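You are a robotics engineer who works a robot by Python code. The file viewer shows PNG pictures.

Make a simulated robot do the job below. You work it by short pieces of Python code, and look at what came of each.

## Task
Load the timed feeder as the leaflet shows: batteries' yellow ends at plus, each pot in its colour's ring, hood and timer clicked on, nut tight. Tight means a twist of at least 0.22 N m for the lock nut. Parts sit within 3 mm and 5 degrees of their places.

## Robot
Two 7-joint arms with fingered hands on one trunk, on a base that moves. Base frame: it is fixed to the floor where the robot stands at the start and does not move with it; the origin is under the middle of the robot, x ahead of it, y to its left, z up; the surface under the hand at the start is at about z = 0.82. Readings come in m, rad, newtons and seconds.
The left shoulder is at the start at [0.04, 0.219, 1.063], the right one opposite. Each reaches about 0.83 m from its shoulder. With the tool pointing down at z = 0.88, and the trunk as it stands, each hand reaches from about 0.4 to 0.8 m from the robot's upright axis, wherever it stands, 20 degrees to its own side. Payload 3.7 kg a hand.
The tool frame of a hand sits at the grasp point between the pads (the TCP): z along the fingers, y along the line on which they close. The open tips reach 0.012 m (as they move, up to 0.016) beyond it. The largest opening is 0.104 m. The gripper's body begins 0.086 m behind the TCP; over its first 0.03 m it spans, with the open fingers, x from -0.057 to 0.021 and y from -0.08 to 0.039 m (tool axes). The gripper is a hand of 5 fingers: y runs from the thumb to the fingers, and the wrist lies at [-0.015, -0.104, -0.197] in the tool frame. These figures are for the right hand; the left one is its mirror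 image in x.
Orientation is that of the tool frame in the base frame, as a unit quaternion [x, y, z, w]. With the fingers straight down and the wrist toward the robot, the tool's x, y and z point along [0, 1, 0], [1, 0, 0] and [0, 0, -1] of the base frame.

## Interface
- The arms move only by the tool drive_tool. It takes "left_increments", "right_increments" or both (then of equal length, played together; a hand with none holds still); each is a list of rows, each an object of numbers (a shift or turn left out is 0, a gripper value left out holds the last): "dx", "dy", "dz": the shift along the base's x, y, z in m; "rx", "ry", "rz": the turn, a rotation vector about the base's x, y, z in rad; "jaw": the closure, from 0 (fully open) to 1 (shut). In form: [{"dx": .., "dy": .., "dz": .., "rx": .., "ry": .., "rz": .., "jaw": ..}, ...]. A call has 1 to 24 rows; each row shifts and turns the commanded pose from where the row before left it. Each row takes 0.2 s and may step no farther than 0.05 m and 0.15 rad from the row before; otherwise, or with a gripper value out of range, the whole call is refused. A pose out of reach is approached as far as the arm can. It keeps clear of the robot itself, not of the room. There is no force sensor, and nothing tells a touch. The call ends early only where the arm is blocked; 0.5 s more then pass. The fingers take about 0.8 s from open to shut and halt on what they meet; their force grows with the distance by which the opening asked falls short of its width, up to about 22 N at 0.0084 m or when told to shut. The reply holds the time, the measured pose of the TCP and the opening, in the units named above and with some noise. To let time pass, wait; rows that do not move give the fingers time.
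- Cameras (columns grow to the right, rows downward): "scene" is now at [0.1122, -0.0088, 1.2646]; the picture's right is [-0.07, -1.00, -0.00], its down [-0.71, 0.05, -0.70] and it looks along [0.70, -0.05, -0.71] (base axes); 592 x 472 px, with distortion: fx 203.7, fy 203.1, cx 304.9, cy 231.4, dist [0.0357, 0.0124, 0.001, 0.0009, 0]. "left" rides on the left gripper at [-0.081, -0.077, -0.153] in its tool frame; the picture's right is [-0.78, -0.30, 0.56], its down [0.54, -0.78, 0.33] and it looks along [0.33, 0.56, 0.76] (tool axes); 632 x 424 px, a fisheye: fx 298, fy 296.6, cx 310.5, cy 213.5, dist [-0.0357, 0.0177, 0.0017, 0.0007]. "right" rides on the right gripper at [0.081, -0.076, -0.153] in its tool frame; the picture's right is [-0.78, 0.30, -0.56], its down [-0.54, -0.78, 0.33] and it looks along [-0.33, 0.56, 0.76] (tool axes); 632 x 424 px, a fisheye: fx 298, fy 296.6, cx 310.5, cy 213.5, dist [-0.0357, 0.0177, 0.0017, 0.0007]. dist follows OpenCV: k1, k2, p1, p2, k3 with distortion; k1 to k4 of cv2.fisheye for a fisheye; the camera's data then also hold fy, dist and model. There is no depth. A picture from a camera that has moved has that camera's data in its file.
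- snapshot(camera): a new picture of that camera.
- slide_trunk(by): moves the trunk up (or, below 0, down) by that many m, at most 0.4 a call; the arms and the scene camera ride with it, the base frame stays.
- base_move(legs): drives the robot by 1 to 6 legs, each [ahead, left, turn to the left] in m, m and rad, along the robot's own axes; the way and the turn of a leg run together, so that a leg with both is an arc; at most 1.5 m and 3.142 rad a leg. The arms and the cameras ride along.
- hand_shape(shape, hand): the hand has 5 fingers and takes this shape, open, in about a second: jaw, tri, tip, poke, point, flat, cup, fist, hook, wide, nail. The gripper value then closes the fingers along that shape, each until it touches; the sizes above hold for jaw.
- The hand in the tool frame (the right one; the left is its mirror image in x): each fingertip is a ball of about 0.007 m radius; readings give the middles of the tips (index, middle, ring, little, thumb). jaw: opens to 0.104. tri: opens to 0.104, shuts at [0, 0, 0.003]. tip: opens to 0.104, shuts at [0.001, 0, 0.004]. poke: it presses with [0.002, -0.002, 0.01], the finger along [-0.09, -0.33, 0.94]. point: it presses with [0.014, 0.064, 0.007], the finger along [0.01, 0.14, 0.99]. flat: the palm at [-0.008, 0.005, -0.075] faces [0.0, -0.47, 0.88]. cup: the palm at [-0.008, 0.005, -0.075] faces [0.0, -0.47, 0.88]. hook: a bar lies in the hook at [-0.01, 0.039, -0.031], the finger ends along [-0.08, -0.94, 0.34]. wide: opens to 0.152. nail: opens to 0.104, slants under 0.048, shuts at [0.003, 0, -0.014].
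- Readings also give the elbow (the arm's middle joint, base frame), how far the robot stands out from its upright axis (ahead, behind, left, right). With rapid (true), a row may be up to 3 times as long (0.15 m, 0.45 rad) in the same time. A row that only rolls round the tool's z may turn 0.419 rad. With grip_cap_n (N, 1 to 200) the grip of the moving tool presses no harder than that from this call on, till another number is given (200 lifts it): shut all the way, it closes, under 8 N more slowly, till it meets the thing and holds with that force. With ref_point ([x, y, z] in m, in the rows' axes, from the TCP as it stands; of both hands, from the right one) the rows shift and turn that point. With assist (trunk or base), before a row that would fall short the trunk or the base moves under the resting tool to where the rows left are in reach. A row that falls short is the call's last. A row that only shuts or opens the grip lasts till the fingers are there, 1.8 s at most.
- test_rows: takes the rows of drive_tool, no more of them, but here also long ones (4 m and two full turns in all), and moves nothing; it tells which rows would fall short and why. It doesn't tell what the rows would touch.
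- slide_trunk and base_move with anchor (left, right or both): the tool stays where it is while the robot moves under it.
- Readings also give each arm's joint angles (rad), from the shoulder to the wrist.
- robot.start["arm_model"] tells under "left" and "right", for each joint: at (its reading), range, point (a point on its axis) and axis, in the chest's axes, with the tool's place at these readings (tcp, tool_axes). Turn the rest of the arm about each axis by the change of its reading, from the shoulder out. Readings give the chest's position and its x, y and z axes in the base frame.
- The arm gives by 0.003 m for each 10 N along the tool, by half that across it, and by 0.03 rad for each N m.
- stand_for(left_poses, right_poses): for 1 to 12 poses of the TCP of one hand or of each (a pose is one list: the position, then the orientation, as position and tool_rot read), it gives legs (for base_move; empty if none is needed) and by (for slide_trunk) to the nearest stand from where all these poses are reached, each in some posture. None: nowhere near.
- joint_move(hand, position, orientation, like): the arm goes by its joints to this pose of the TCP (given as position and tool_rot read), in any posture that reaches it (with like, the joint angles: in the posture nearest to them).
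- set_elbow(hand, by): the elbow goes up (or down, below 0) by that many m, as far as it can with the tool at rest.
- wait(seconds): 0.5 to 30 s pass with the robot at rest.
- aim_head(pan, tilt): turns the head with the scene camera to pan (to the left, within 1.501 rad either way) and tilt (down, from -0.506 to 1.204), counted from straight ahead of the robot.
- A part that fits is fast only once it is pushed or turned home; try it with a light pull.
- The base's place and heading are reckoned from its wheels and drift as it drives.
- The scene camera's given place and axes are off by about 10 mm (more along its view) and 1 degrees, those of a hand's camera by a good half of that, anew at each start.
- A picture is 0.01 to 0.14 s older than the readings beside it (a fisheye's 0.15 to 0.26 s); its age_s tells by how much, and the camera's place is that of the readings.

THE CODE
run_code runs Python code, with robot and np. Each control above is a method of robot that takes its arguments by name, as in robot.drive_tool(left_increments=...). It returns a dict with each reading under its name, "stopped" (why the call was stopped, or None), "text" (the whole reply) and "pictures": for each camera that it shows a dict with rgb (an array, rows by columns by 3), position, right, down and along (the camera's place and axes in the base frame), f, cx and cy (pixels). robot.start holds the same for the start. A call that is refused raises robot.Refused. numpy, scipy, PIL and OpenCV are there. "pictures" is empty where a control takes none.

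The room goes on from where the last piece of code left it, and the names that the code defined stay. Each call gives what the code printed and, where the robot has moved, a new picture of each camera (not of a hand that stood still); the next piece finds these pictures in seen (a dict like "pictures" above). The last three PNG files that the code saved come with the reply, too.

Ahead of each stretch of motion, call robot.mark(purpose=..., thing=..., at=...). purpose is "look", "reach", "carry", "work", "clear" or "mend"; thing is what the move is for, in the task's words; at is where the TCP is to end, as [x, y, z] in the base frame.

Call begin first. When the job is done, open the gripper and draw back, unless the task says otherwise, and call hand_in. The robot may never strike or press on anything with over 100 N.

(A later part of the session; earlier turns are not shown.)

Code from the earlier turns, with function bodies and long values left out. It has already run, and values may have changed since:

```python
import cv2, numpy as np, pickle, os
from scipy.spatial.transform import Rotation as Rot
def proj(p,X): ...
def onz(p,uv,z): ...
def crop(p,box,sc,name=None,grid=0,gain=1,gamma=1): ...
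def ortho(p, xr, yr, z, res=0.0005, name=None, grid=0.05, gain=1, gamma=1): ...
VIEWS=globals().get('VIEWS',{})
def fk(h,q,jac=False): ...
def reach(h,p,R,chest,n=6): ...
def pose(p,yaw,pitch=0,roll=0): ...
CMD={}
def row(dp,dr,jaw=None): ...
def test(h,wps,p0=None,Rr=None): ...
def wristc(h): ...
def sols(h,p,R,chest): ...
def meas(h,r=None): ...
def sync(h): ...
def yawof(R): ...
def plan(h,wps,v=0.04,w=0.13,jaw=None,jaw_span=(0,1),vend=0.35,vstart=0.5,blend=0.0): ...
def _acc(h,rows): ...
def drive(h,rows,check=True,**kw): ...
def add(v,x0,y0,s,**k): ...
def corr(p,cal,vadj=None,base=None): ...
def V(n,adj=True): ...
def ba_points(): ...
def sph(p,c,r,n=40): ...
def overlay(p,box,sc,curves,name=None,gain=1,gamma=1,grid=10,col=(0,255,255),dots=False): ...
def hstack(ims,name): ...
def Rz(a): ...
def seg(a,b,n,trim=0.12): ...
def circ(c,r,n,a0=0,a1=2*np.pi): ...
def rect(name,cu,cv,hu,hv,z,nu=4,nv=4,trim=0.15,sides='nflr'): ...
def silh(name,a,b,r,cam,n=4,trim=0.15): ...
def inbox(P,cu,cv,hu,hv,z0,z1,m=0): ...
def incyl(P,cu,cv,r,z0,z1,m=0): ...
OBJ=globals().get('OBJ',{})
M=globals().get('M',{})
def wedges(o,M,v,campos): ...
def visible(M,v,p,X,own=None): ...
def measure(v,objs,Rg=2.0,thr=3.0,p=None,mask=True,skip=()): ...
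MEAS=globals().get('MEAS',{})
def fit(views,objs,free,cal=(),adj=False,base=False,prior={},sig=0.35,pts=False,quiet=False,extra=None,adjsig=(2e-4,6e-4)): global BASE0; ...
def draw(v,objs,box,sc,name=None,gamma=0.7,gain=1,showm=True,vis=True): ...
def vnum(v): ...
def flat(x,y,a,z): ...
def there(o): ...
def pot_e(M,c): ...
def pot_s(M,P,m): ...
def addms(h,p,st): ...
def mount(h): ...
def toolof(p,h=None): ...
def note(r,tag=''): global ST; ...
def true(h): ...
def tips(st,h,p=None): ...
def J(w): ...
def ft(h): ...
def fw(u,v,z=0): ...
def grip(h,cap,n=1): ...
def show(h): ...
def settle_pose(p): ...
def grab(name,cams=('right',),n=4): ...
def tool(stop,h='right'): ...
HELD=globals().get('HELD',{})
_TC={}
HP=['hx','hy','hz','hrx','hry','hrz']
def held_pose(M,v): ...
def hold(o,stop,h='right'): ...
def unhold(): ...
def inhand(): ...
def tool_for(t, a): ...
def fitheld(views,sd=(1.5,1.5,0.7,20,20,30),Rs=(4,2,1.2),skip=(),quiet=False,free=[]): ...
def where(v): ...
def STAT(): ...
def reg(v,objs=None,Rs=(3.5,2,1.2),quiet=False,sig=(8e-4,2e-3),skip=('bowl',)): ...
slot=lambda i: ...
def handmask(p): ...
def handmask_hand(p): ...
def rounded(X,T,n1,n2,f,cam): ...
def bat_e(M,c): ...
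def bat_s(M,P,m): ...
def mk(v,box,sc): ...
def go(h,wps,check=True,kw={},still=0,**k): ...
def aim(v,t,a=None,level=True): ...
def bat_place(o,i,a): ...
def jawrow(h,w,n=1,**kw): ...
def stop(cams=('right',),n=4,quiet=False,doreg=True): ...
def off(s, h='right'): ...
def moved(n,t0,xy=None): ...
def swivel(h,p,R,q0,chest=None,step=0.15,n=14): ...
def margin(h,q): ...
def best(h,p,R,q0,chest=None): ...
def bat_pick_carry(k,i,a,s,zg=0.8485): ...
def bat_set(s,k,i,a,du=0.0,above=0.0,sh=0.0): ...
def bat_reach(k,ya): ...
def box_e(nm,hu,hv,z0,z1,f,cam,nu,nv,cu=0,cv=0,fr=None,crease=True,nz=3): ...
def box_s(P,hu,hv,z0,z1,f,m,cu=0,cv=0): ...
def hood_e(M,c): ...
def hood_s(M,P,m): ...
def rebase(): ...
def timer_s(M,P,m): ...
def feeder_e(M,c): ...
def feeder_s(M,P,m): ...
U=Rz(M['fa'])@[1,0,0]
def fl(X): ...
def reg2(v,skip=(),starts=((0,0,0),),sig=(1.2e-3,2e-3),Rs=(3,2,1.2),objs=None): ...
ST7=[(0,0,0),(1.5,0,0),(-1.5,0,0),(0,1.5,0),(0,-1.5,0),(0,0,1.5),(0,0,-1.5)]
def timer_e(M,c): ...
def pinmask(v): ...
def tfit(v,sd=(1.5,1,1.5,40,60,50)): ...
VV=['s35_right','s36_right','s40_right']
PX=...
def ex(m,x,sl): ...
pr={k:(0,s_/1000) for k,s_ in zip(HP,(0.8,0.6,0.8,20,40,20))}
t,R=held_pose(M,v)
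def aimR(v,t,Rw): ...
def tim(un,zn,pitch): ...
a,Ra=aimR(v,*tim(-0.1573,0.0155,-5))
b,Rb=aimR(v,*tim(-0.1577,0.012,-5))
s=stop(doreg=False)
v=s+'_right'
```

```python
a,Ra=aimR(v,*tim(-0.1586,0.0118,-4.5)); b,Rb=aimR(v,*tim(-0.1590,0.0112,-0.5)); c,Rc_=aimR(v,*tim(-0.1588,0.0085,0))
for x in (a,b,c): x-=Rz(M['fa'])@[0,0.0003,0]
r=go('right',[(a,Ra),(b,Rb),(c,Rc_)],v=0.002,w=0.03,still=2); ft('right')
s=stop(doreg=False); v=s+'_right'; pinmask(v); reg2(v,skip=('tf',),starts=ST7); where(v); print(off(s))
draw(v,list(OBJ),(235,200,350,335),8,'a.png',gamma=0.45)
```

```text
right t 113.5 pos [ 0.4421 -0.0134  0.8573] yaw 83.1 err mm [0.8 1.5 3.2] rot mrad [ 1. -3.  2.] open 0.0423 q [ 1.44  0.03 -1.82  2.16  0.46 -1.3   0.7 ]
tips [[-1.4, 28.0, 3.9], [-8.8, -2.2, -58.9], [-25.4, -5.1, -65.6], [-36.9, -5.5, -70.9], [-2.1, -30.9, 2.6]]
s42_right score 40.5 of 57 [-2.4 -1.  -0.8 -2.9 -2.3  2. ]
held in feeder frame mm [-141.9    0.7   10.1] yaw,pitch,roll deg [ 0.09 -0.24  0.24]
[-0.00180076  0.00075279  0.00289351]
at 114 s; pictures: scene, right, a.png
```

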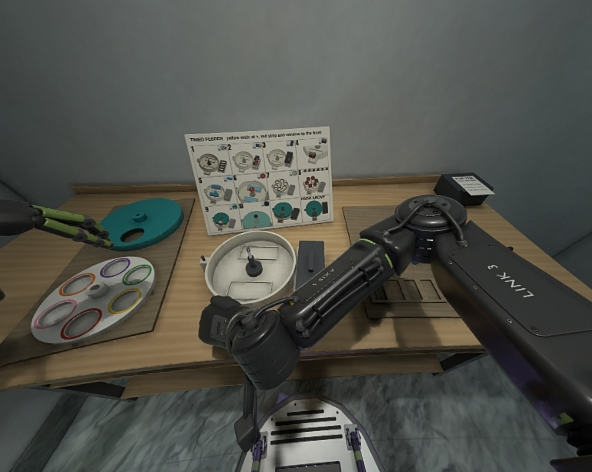

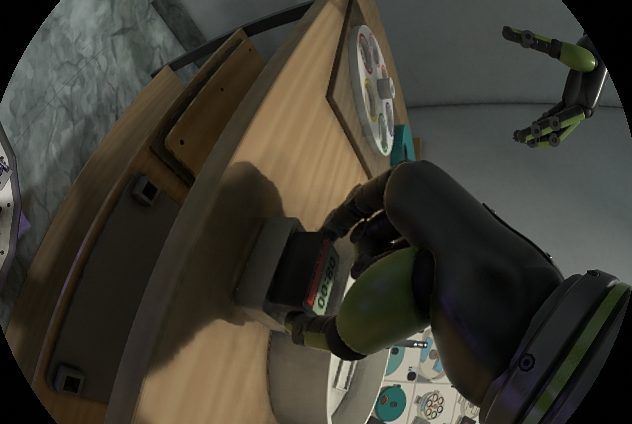

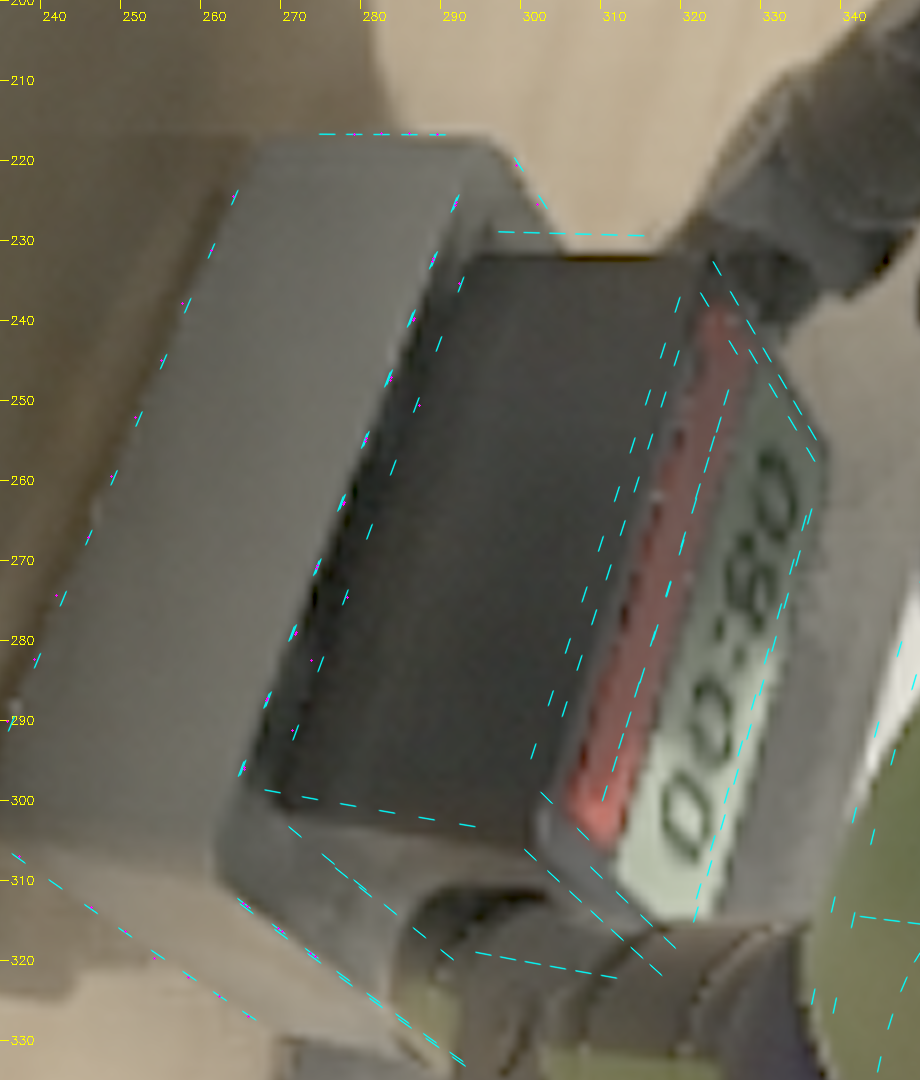

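```python
H0={k:M[k] for k in HP}; rebase()
M.update(hx=-0.0012,hy=-0.0006,hz=-0.0005)
tfit(v,sd=(1.2,0.8,0.8,30,40,30))
hstack([crop(V('s41_right'),(255,205,345,335),8,gamma=0.45,gain=1.3,grid=10),crop(V(v),(255,205,345,335),8,gamma=0.45,gain=1.3,grid=10)],'b.png')
```

```text
hx -1.5(0.4), hy -0.2(0.4), hz -0.3(0.6), hrx -18.4(9.6), hry 51.6(7.6), hrz -16.0(8.7)
s42_right 53 med 0.19 px 
held in feeder frame mm [-140.8    0.5   11.2] yaw,pitch,roll deg [1.48 2.69 0.73]
[[-158.4, 25.0, 12.3], [-157.1, -25.0, 11.7], [-124.4, 25.9, 10.7], [-123.2, -24.1, 10.1]] [-0.00180076  0.00075279  0.00289351]
at 114 s; pictures: a.png, b.png
```

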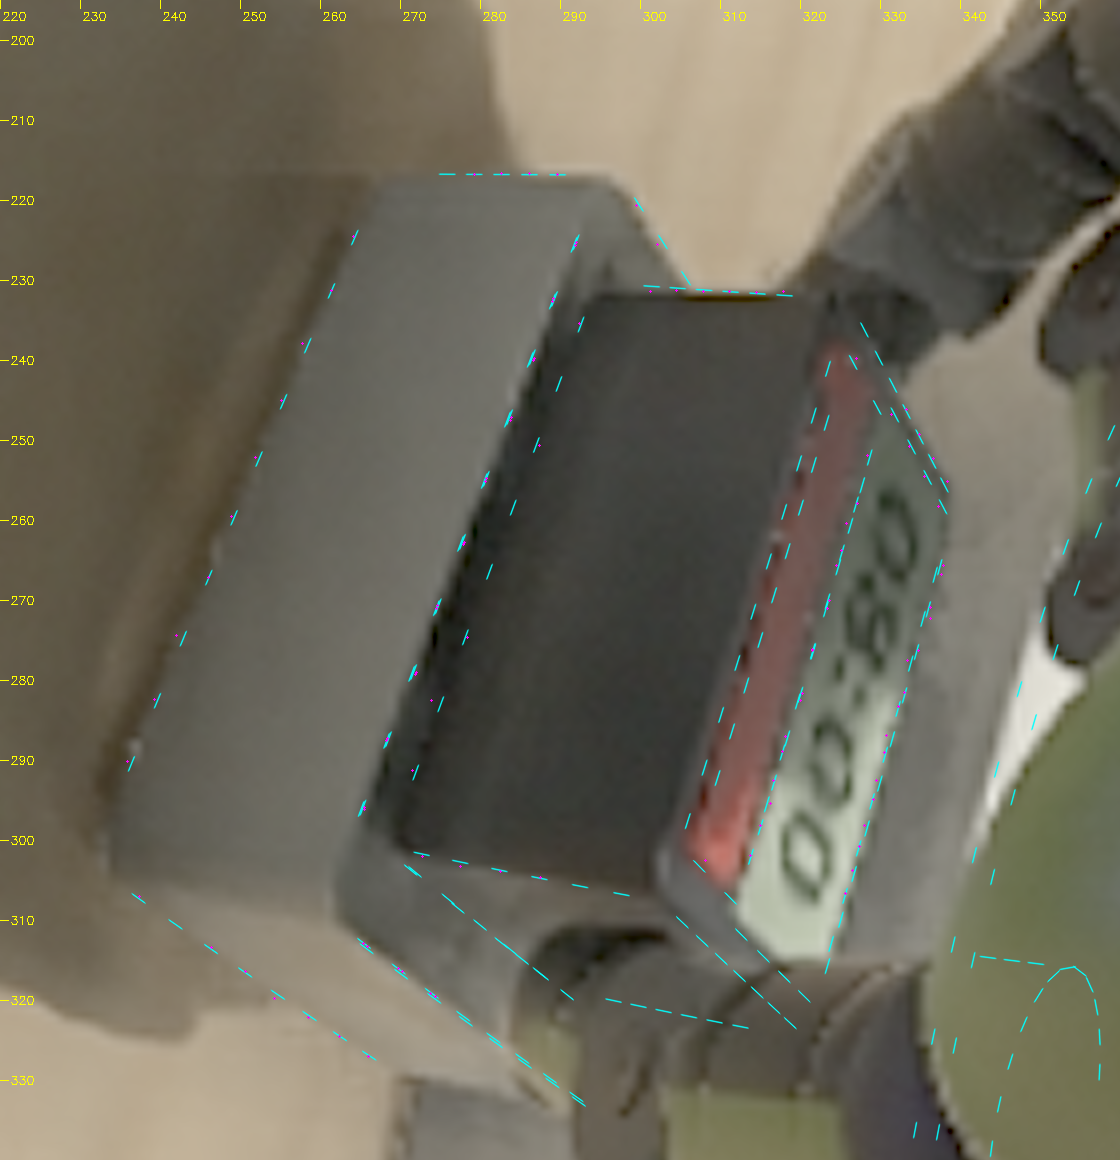

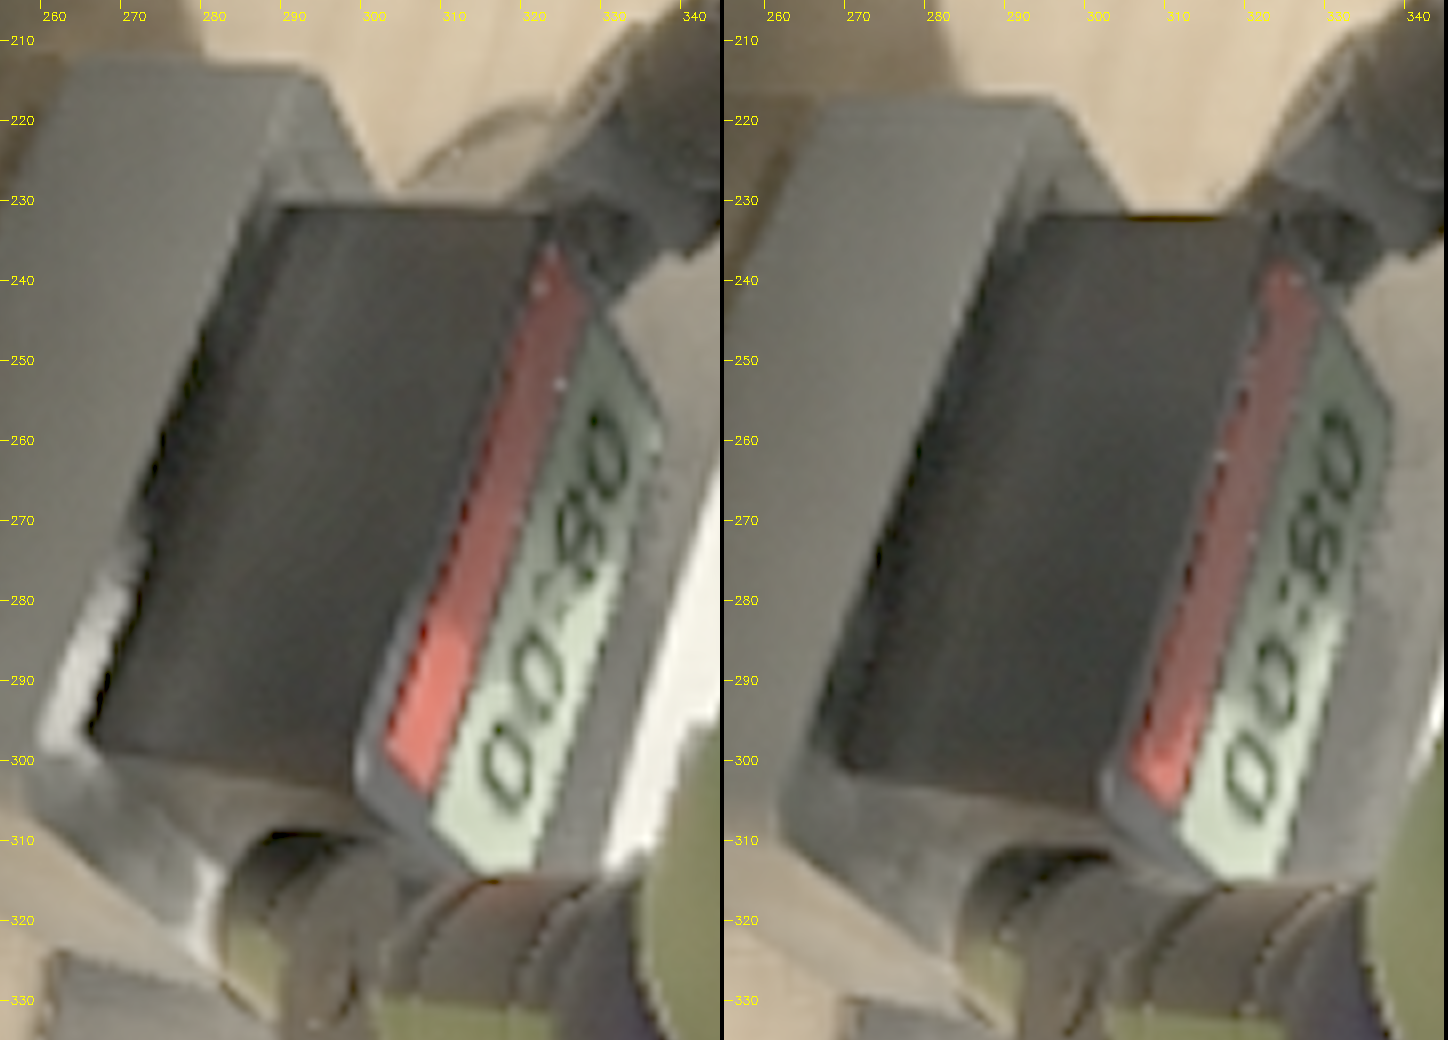

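```python
p0,Rc=CMD['right']
robot.mark(purpose='work',thing='timer',at=[float(x) for x in p0-[0,0,0.006]])
r=go('right',[(p0+U*0.0006-[0,0,0.006],Rc)],v=0.002,still=2); ft('right')
s=stop(doreg=False); v=s+'_right'; pinmask(v); reg2(v,skip=('tf',),starts=ST7); rebase(); tfit(v,sd=(1.5,0.8,1.5,30,40,30))
```

```text
right t 115.0 pos [ 0.4418 -0.0128  0.8544] yaw 83.2 err mm [-0.1  2.2  6.3] rot mrad [5. 0. 3.] open 0.0429 q [ 1.43  0.04 -1.82  2.15  0.45 -1.29  0.7 ]
tips [[-1.0, 27.5, 4.4], [-8.8, -2.2, -58.9], [-25.4, -5.1, -65.6], [-36.9, -5.5, -70.9], [-1.2, -31.9, 3.2]]
s43_right score 36.8 of 56 [-0.9 -1.3 -1.3 -0.7 -0.7  0.4]
hx -0.2(0.4), hy 0.0(0.5), hz 0.2(0.7), hrx -11.7(9.8), hry 2.2(7.9), hrz 8.0(9.3)
s43_right 54 med 0.23 px 
held in feeder frame mm [-139.6    1.1    6.8] yaw,pitch,roll deg [1.52 3.18 1.95]
[[-157.2, 25.7, 8.6], [-156.0, -24.3, 6.9], [-123.3, 26.6, 6.7], [-122.0, -23.4, 5.0]] [-0.0013098   0.00122452  0.00465337]
at 115 s; pictures: scene, right, a.png
```

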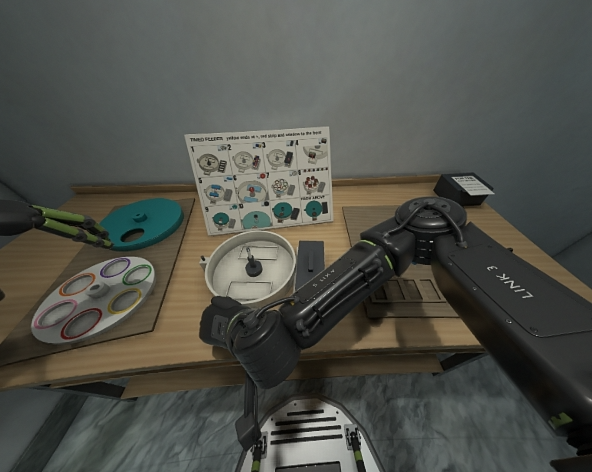

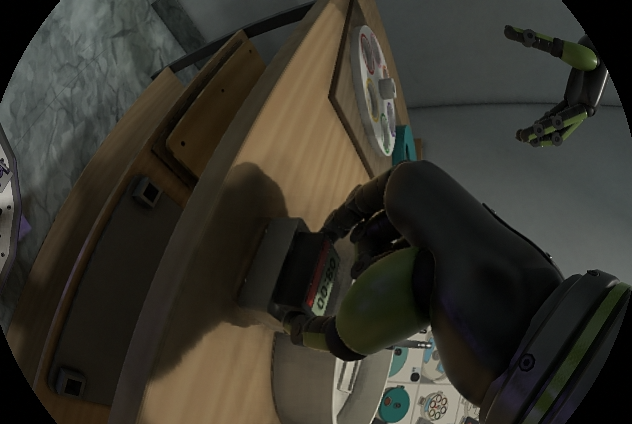

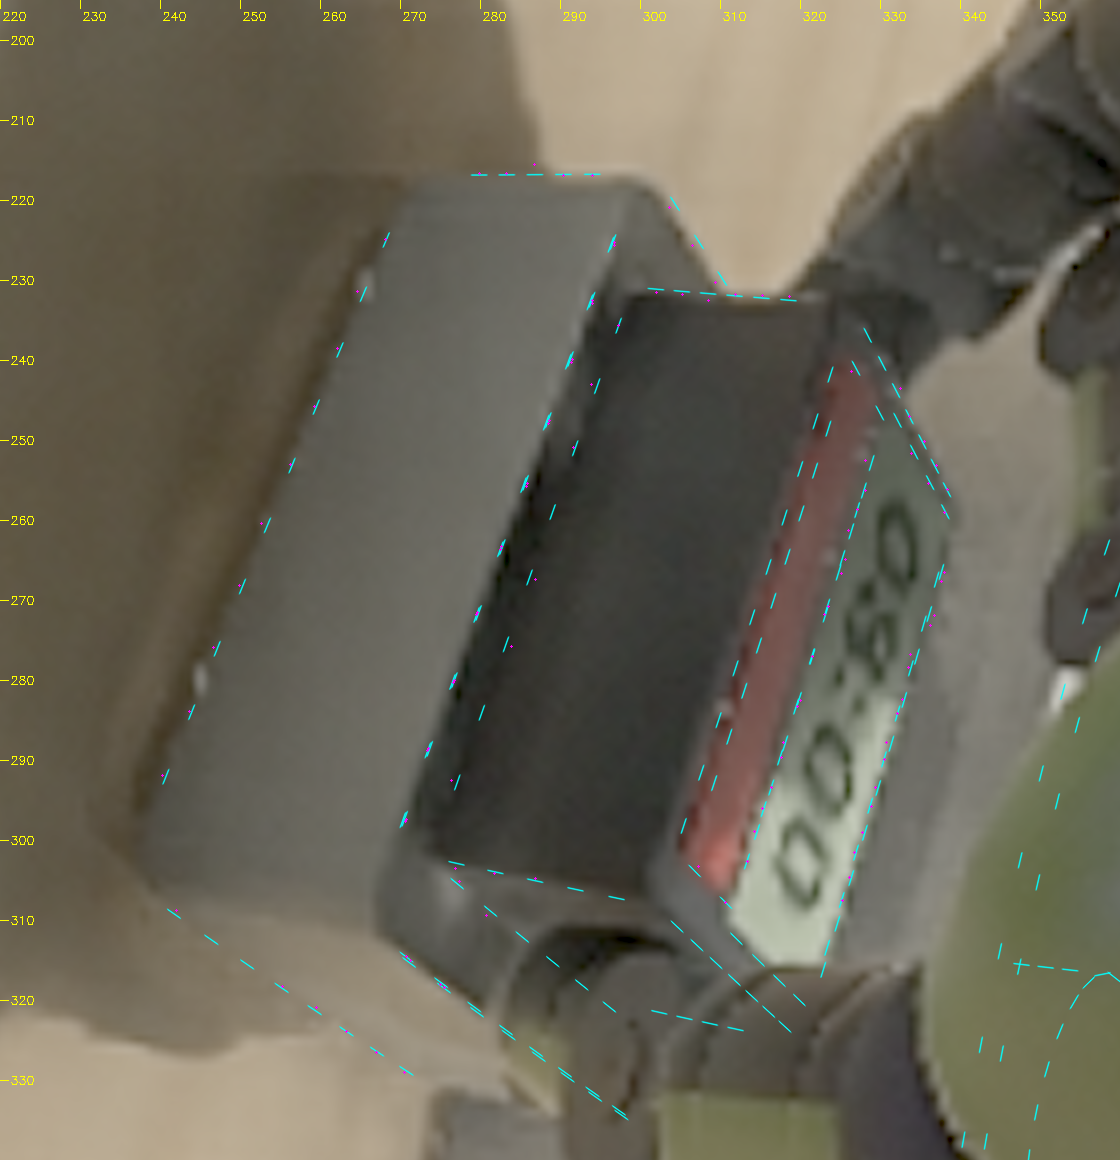

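```python
p0,Rc=CMD['right']
r=go('right',[(p0-[0,0.0005,0.004],Rc)],v=0.002,still=2); ft('right')
s=stop(doreg=False); v=s+'_right'; pinmask(v); reg2(v,skip=('tf',),starts=ST7); rebase(); tfit(v,sd=(1.5,0.8,1.5,30,40,30))
hstack([crop(V('s43_right'),(255,205,345,335),8,gamma=0.45,gain=1.3,grid=10),crop(V(v),(255,205,345,335),8,gamma=0.45,gain=1.3,grid=10)],'a.png')
```

```text
right t 116.3 pos [ 0.4419 -0.0129  0.8541] yaw 83.3 err mm [-0.   2.6 10. ] rot mrad [12. -4.  5.] open 0.0429 q [ 1.42  0.04 -1.82  2.16  0.44 -1.29  0.7 ]
tips [[-0.7, 27.1, 2.8], [-8.8, -2.2, -58.9], [-25.4, -5.1, -65.6], [-36.9, -5.5, -70.9], [-1.2, -31.9, 3.2]]
s44_right score 35.7 of 53 [-1.2 -0.9 -1.9 -0.9 -0.1  0.7]
hx -0.0(0.5), hy 0.1(0.5), hz -0.0(0.7), hrx -1.2(10.1), hry 10.8(7.7), hrz 7.4(9.5)
s44_right 53 med 0.21 px 
held in feeder frame mm [-139.5    1.3    6.4] yaw,pitch,roll deg [1.42 3.59 2.67]
[[-157.0, 25.8, 8.7], [-155.9, -24.1, 6.3], [-123.1, 26.7, 6.5], [-122.0, -23.3, 4.2]] [-0.00124364  0.00167132  0.00825202]
at 116 s; pictures: scene, a.png
```

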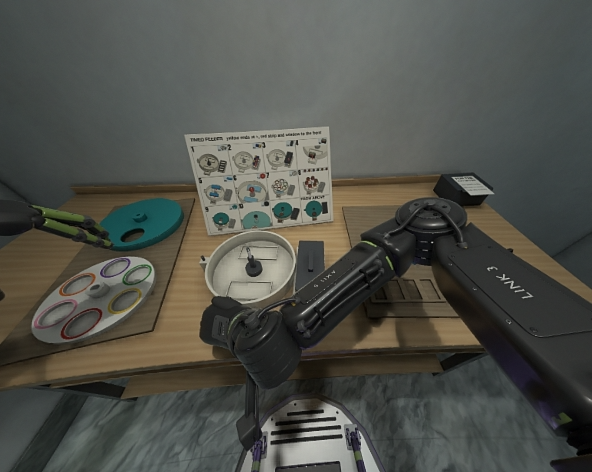

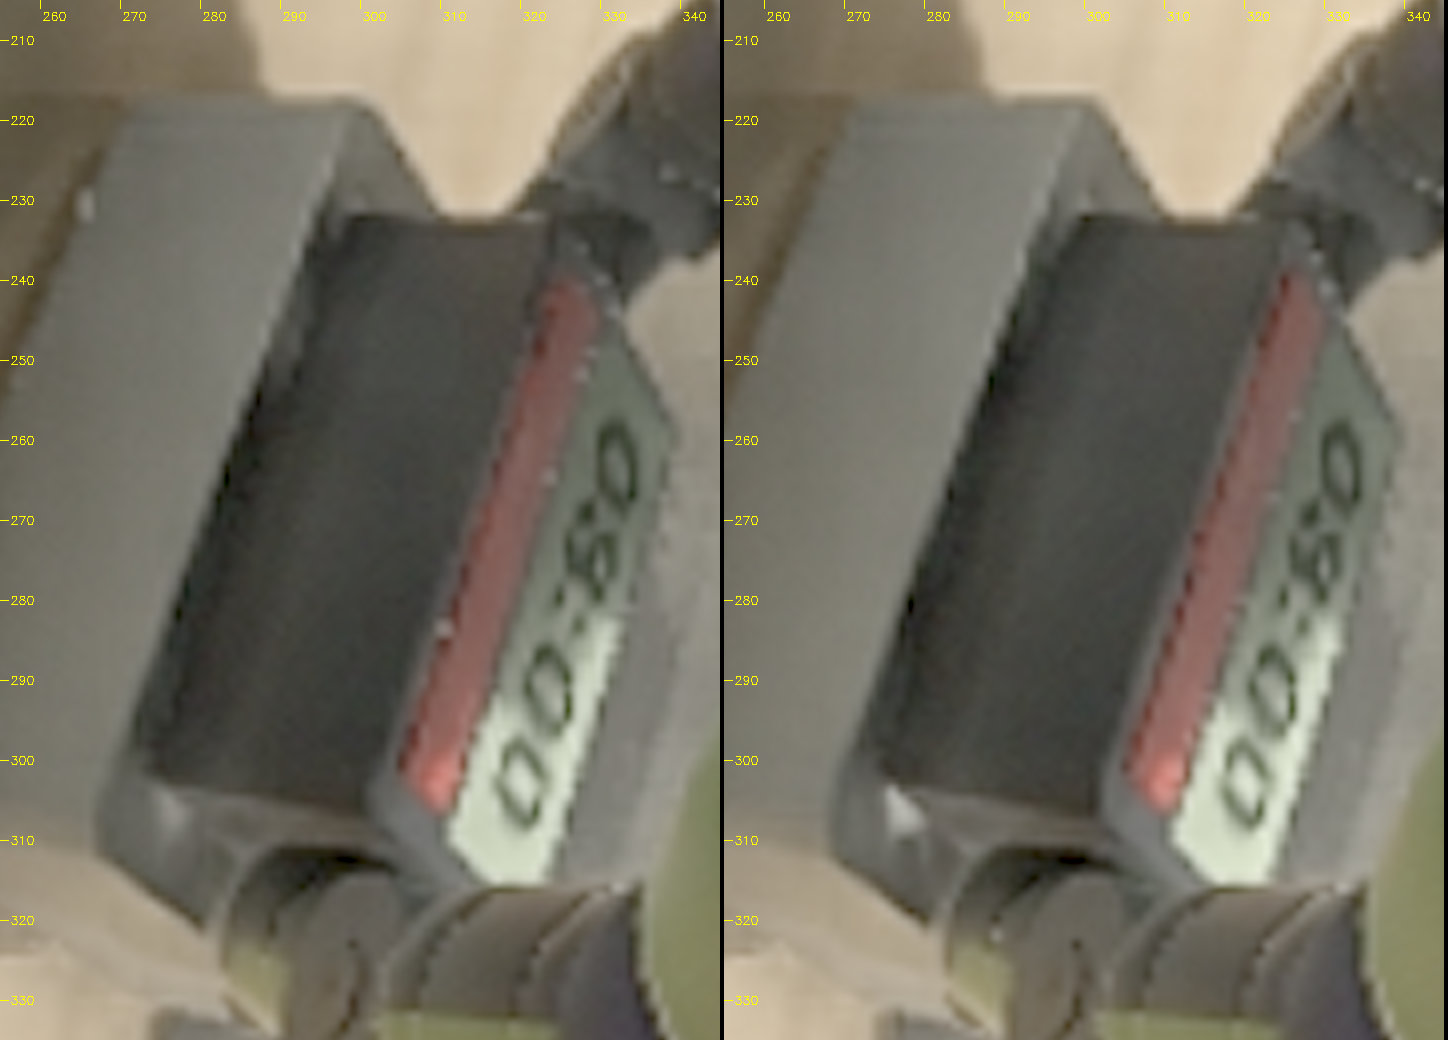

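```python
r=drive('right',[row((0,0,0.004),(0,0,0)),row((0,0,0.0035),(0,0,0)),row((0,0,0.002),(0,0,0)),row((0,0,0.001),(0,0,0))]+[row((0,0,0),(0,0,0))]*2); ft('right')
s=stop(doreg=False); v=s+'_right'; pinmask(v); reg2(v,skip=('tf',),starts=ST7); rebase(); tfit(v,sd=(1.5,0.8,1.5,30,40,30))
hstack([crop(V('s44_right'),(255,205,345,335),8,gamma=0.45,gain=1.3,grid=10),crop(V(v),(255,205,345,335),8,gamma=0.45,gain=1.3,grid=10)],'a.png')
```

```text
right t 117.7 pos [ 0.4426 -0.0132  0.855 ] yaw 83.3 err mm [0.7 2.3 0.4] rot mrad [-3.  7.  4.] open 0.0432 q [ 1.43  0.04 -1.81  2.16  0.47 -1.29  0.69]
tips [[0.0, 27.9, 4.7], [-8.8, -2.2, -58.9], [-25.4, -5.1, -65.6], [-36.9, -5.5, -70.9], [0.2, -30.8, 3.3]]
s45_right score 38.1 of 56 [-1.5 -1.7 -1.1 -0.7 -0.2  0.6]
hx 1.8(0.5), hy 0.6(0.5), hz -0.5(0.7), hrx -2.6(9.9), hry 79.3(7.1), hrz 3.2(9.7)
s45_right 55 med 0.32 px 
held in feeder frame mm [-141.     0.9    7.9] yaw,pitch,roll deg [1.34 8.62 2.26]
[[-158.3, 25.5, 11.4], [-157.4, -24.4, 9.5], [-124.7, 26.3, 6.3], [-123.8, -23.6, 4.4]] [-0.00092746  0.0009676  -0.0002824 ]
at 118 s; pictures: scene, a.png
```

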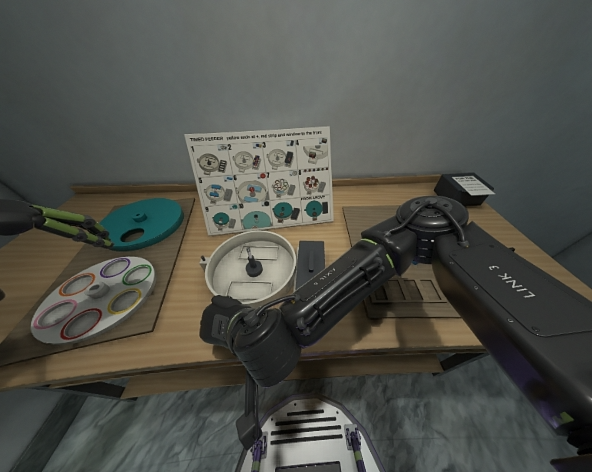

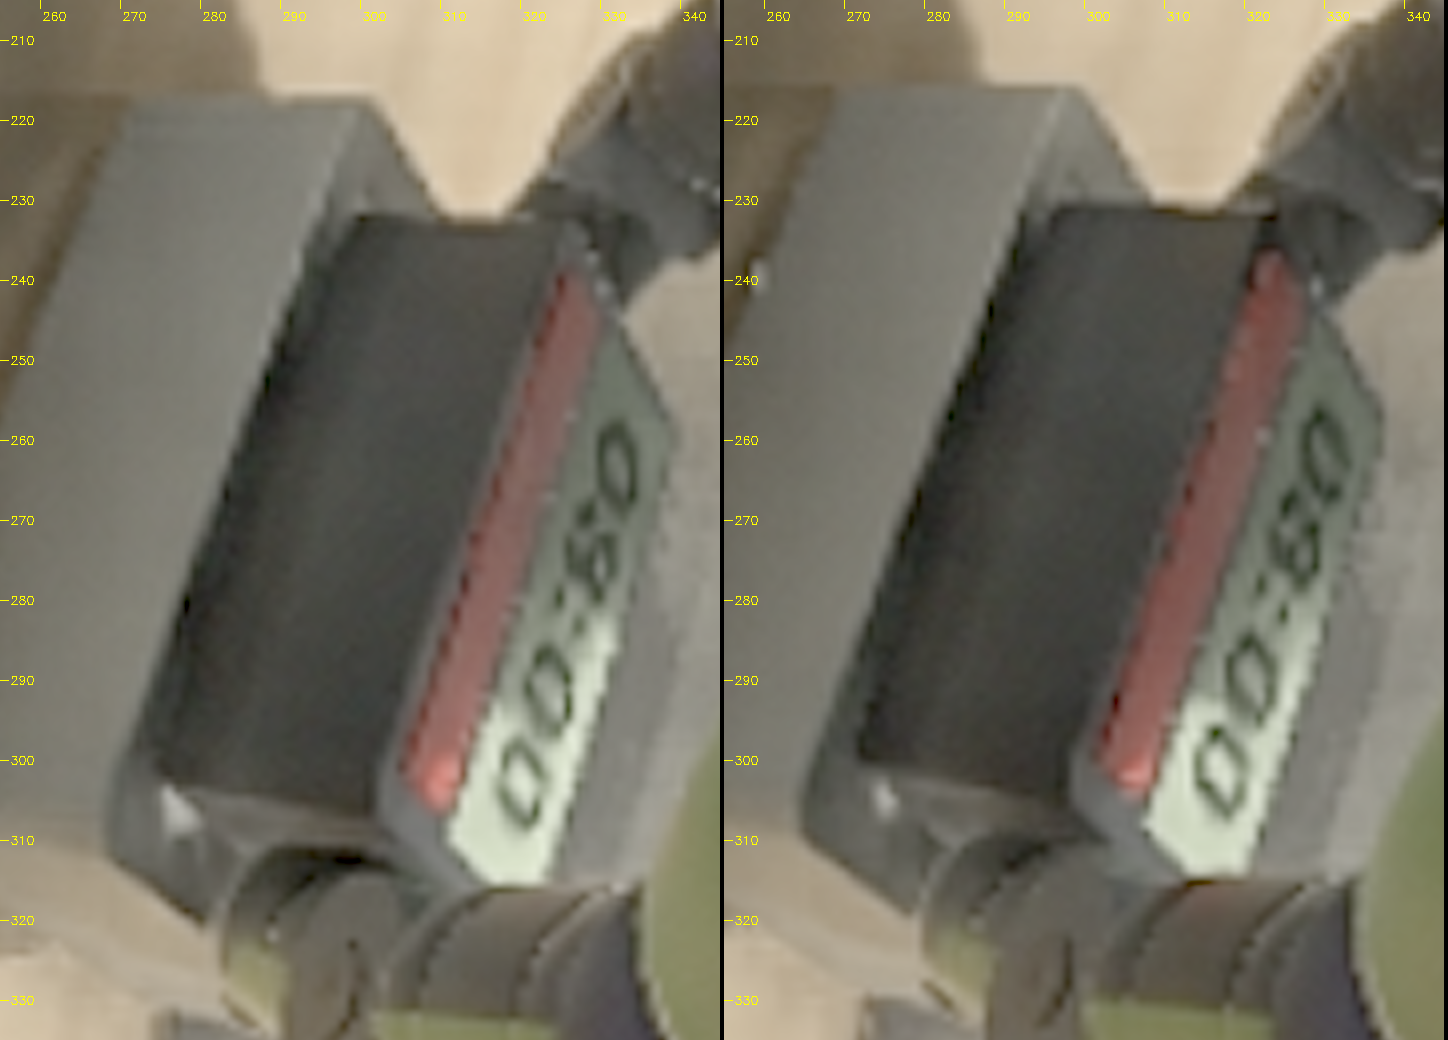

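```python
r=drive('right',[row((0,0,0.0025),(0,0,0))]+[row((0,0,0),(0,0,0))]*2); ft('right')
s=stop(doreg=False); v=s+'_right'; pinmask(v); reg2(v,skip=('tf',),starts=ST7); print(off(s))
def ecc(a,b,box):
    x0,y0,x1,y1=box; A=cv2.cvtColor(VIEWS[a]['rgb'],cv2.COLOR_RGB2GRAY)**0.5; B=cv2.cvtColor(VIEWS[b]['rgb'],cv2.COLOR_RGB2GRAY)**0.5
    W=np.array([[1,0,x0],[0,1,y0]],np.float32)
    cc,W=cv2.findTransformECC(A[y0:y1,x0:x1].copy(),B,W,cv2.MOTION_TRANSLATION,(3,200,1e-6),None,3); return np.round(W[:,2]-[x0,y0],2),round(cc,3)
for a,b in (('s43_right','s44_right'),('s44_right','s45_right'),('s45_right',v)):
    print(a,b,'timer',ecc(a,b,(312,250,334,285)),'socket',ecc(a,b,(262,208,308,226)))
hstack([crop(V('s45_right'),(255,205,345,335),8,gamma=0.45,gain=1.3,grid=10),crop(V(v),(255,205,345,335),8,gamma=0.45,gain=1.3,grid=10)],'a.png')
```

```text
right t 118.4 pos [ 0.4434 -0.0148  0.8559] yaw 83.3 err mm [ 1.5  0.7 -1.2] rot mrad [-1.  7.  5.] open 0.0419 q [ 1.43  0.04 -1.81  2.16  0.47 -1.29  0.69]
tips [[0.3, 29.5, 4.3], [-8.8, -2.2, -58.9], [-25.4, -5.1, -65.6], [-36.9, -5.5, -70.9], [1.1, -30.6, 2.8]]
s46_right score 38.8 of 56 [-2.2 -0.  -1.1 -1.2 -0.3  1.6]
[-0.00072297  0.00043077 -0.00211245]
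s43_right s44_right timer (array([-0.11,  0.17]), 0.985) socket (array([-0.03, -0.24]), 0.998)
s44_right s45_right timer (array([-2.48, -1.54]), 0.967) socket (array([-1.26, -1.28]), 0.992)
s45_right s46_right timer (array([-0.93, -0.79]), 0.971) socket (array([-0.96, -0.85]), 0.997)
at 118 s; pictures: scene, a.png
```

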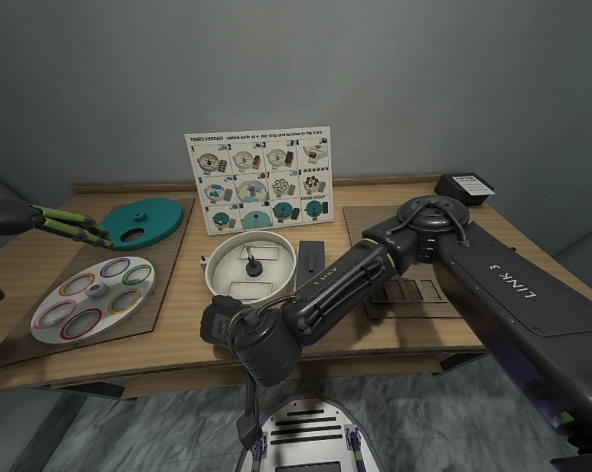

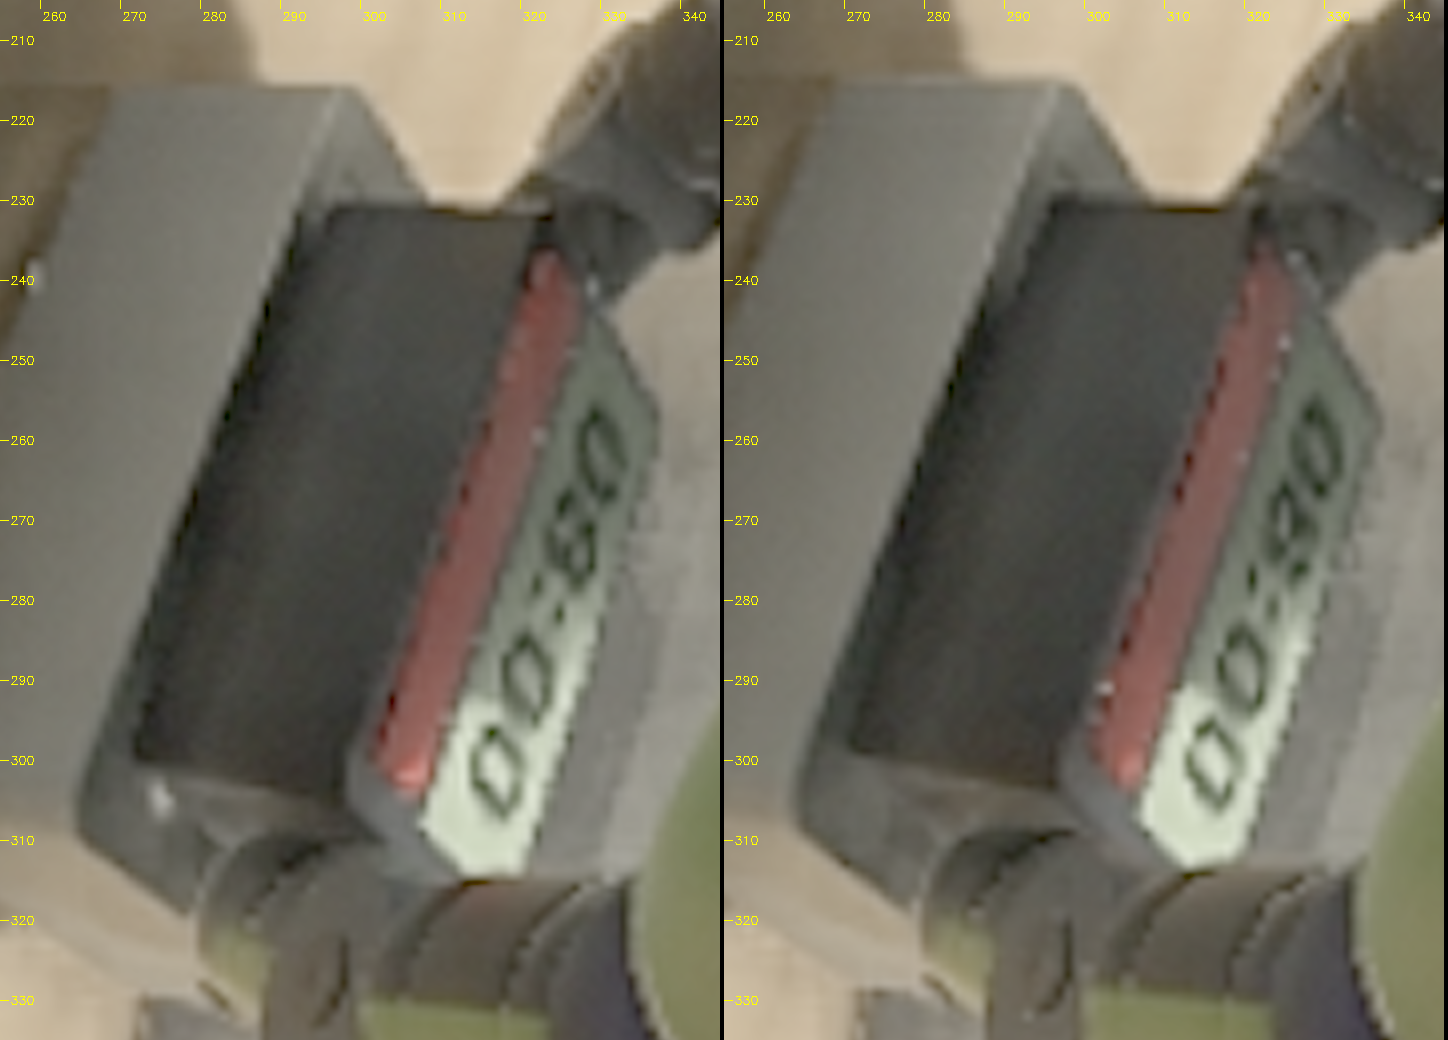

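```python
mod5=r'''
def ice_e(M,c): return box_e('i',M['Iu'],M['Iv'],0,M['Ih'],M['If'],c,12,5,nz=2,fr=M['Ir'],crease=False)
def ice_s(M,P,m):
    s=box_s(P,M['Iu'],M['Iv'],0,M['Ih'],M['If'],m)
    return s&(np.hypot(np.maximum(abs(P[...,0])-M['Iu']+M['Ir'],0),np.maximum(abs(P[...,1])-M['Iv']+M['Ir'],0))<M['Ir']+m)
for i in range(2): OBJ['ice%d'%i]=dict(pose=flat('I%dx'%i,'I%dy'%i,'I%da'%i,lambda M:M['z0']+M['zm']),edges=ice_e,solid=ice_s,views=there('ice%d'%i))
'''
exec(mod5)
z=M['z0']+M['zm']+0.013; p=V('s1_right')
c0=onz(p,np.array([(163.5,166),(185,170),(178,224),(155,222)]),z); c1=onz(p,np.array([(200.5,272.5),(222.5,283),(202,340),(178.5,330)]),z)
for i,c in enumerate((c0,c1)):
    m=c.mean(0); d=c[0]+c[1]-c[2]-c[3]; M['I%dx'%i],M['I%dy'%i],M['I%da'%i]=m[0],m[1],np.arctan2(d[1],d[0]); print(m,np.linalg.norm(d)/2,np.linalg.norm(c[0]-c[1]))
M.update(Iu=0.05,Iv=0.02,Ih=0.013,If=0.002,Ir=0.004)
IV=['s0_right','s1_right','s10_right','s13_right','s17_right','s26_right','s1_left','s0_left','s1_scene','s21_right']
for Rg in (3,2,1.2):
    for vv in IV: MEAS[vv]=measure(vv,STAT(),Rg)
    fit(IV,['ice0','ice1'],['I%d%s'%(i,c) for i in range(2) for c in 'xya']+['Iu','Iv','Ih','If','Ir'],quiet=Rg>1.3)
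def orthoF(v,ur,vr,z,res,**k):
    p=dict(V(v)); B=Rz(M['fa']).T; p['position']=B@(p['position']-fw(0,0)); 
    for a in('right','down','along'): p[a]=B@p[a]
    return ortho(p,ur,vr,z,res,**k)
hstack([orthoF('s23_right',(-0.12,0.12),(-0.075,0.075),0.003,0.00025,grid=0.02),orthoF('s19_right',(-0.12,0.12),(-0.075,0.075),0.003,0.00025,grid=0.02)],'a.png')
hstack([crop(V('s3_scene'),(350,210,450,295),8,grid=10,gamma=0.6),crop(V('s21_scene'),(375,210,475,305),7,grid=10,gamma=0.6)],'b.png')
hstack([crop(V('s42_right'),(490,10,620,165),6,grid=10,gamma=0.55),draw('s17_right',['ice0','ice1'],(70,85,390,200),2.2)],'c.png')
```

```text
[ 0.62787045 -0.47005707  0.84201088] 0.10306502986144729 0.04064143813849515
[ 0.49063149 -0.60477657  0.84201088] 0.10169879508034266 0.04062992753121778
I0x 626.2(0.0), I0y -470.7(0.0), I0a 434.0(1.0), I1x 490.4(0.1), I1y -604.9(0.1), I1a 72.1(1.9), Iu 51.3(0.0), Iv 20.5(0.0), Ih 15.1(0.1), If -0.1(0.1), Ir 6.0(0.2)
s0_right 113 med 0.23 px 
s1_right 123 med 0.25 px 
s10_right 91 med 0.23 px 
s13_right 89 med 0.19 px 
s17_right 97 med 0.17 px 
s26_right 25 med 0.38 px 
s1_left 65 med 0.30 px 
s0_left 57 med 0.26 px 
s1_scene 115 med 0.11 px 
s21_right 33 med 1.08 px
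at 118 s; pictures: a.png, b.png, c.png
```

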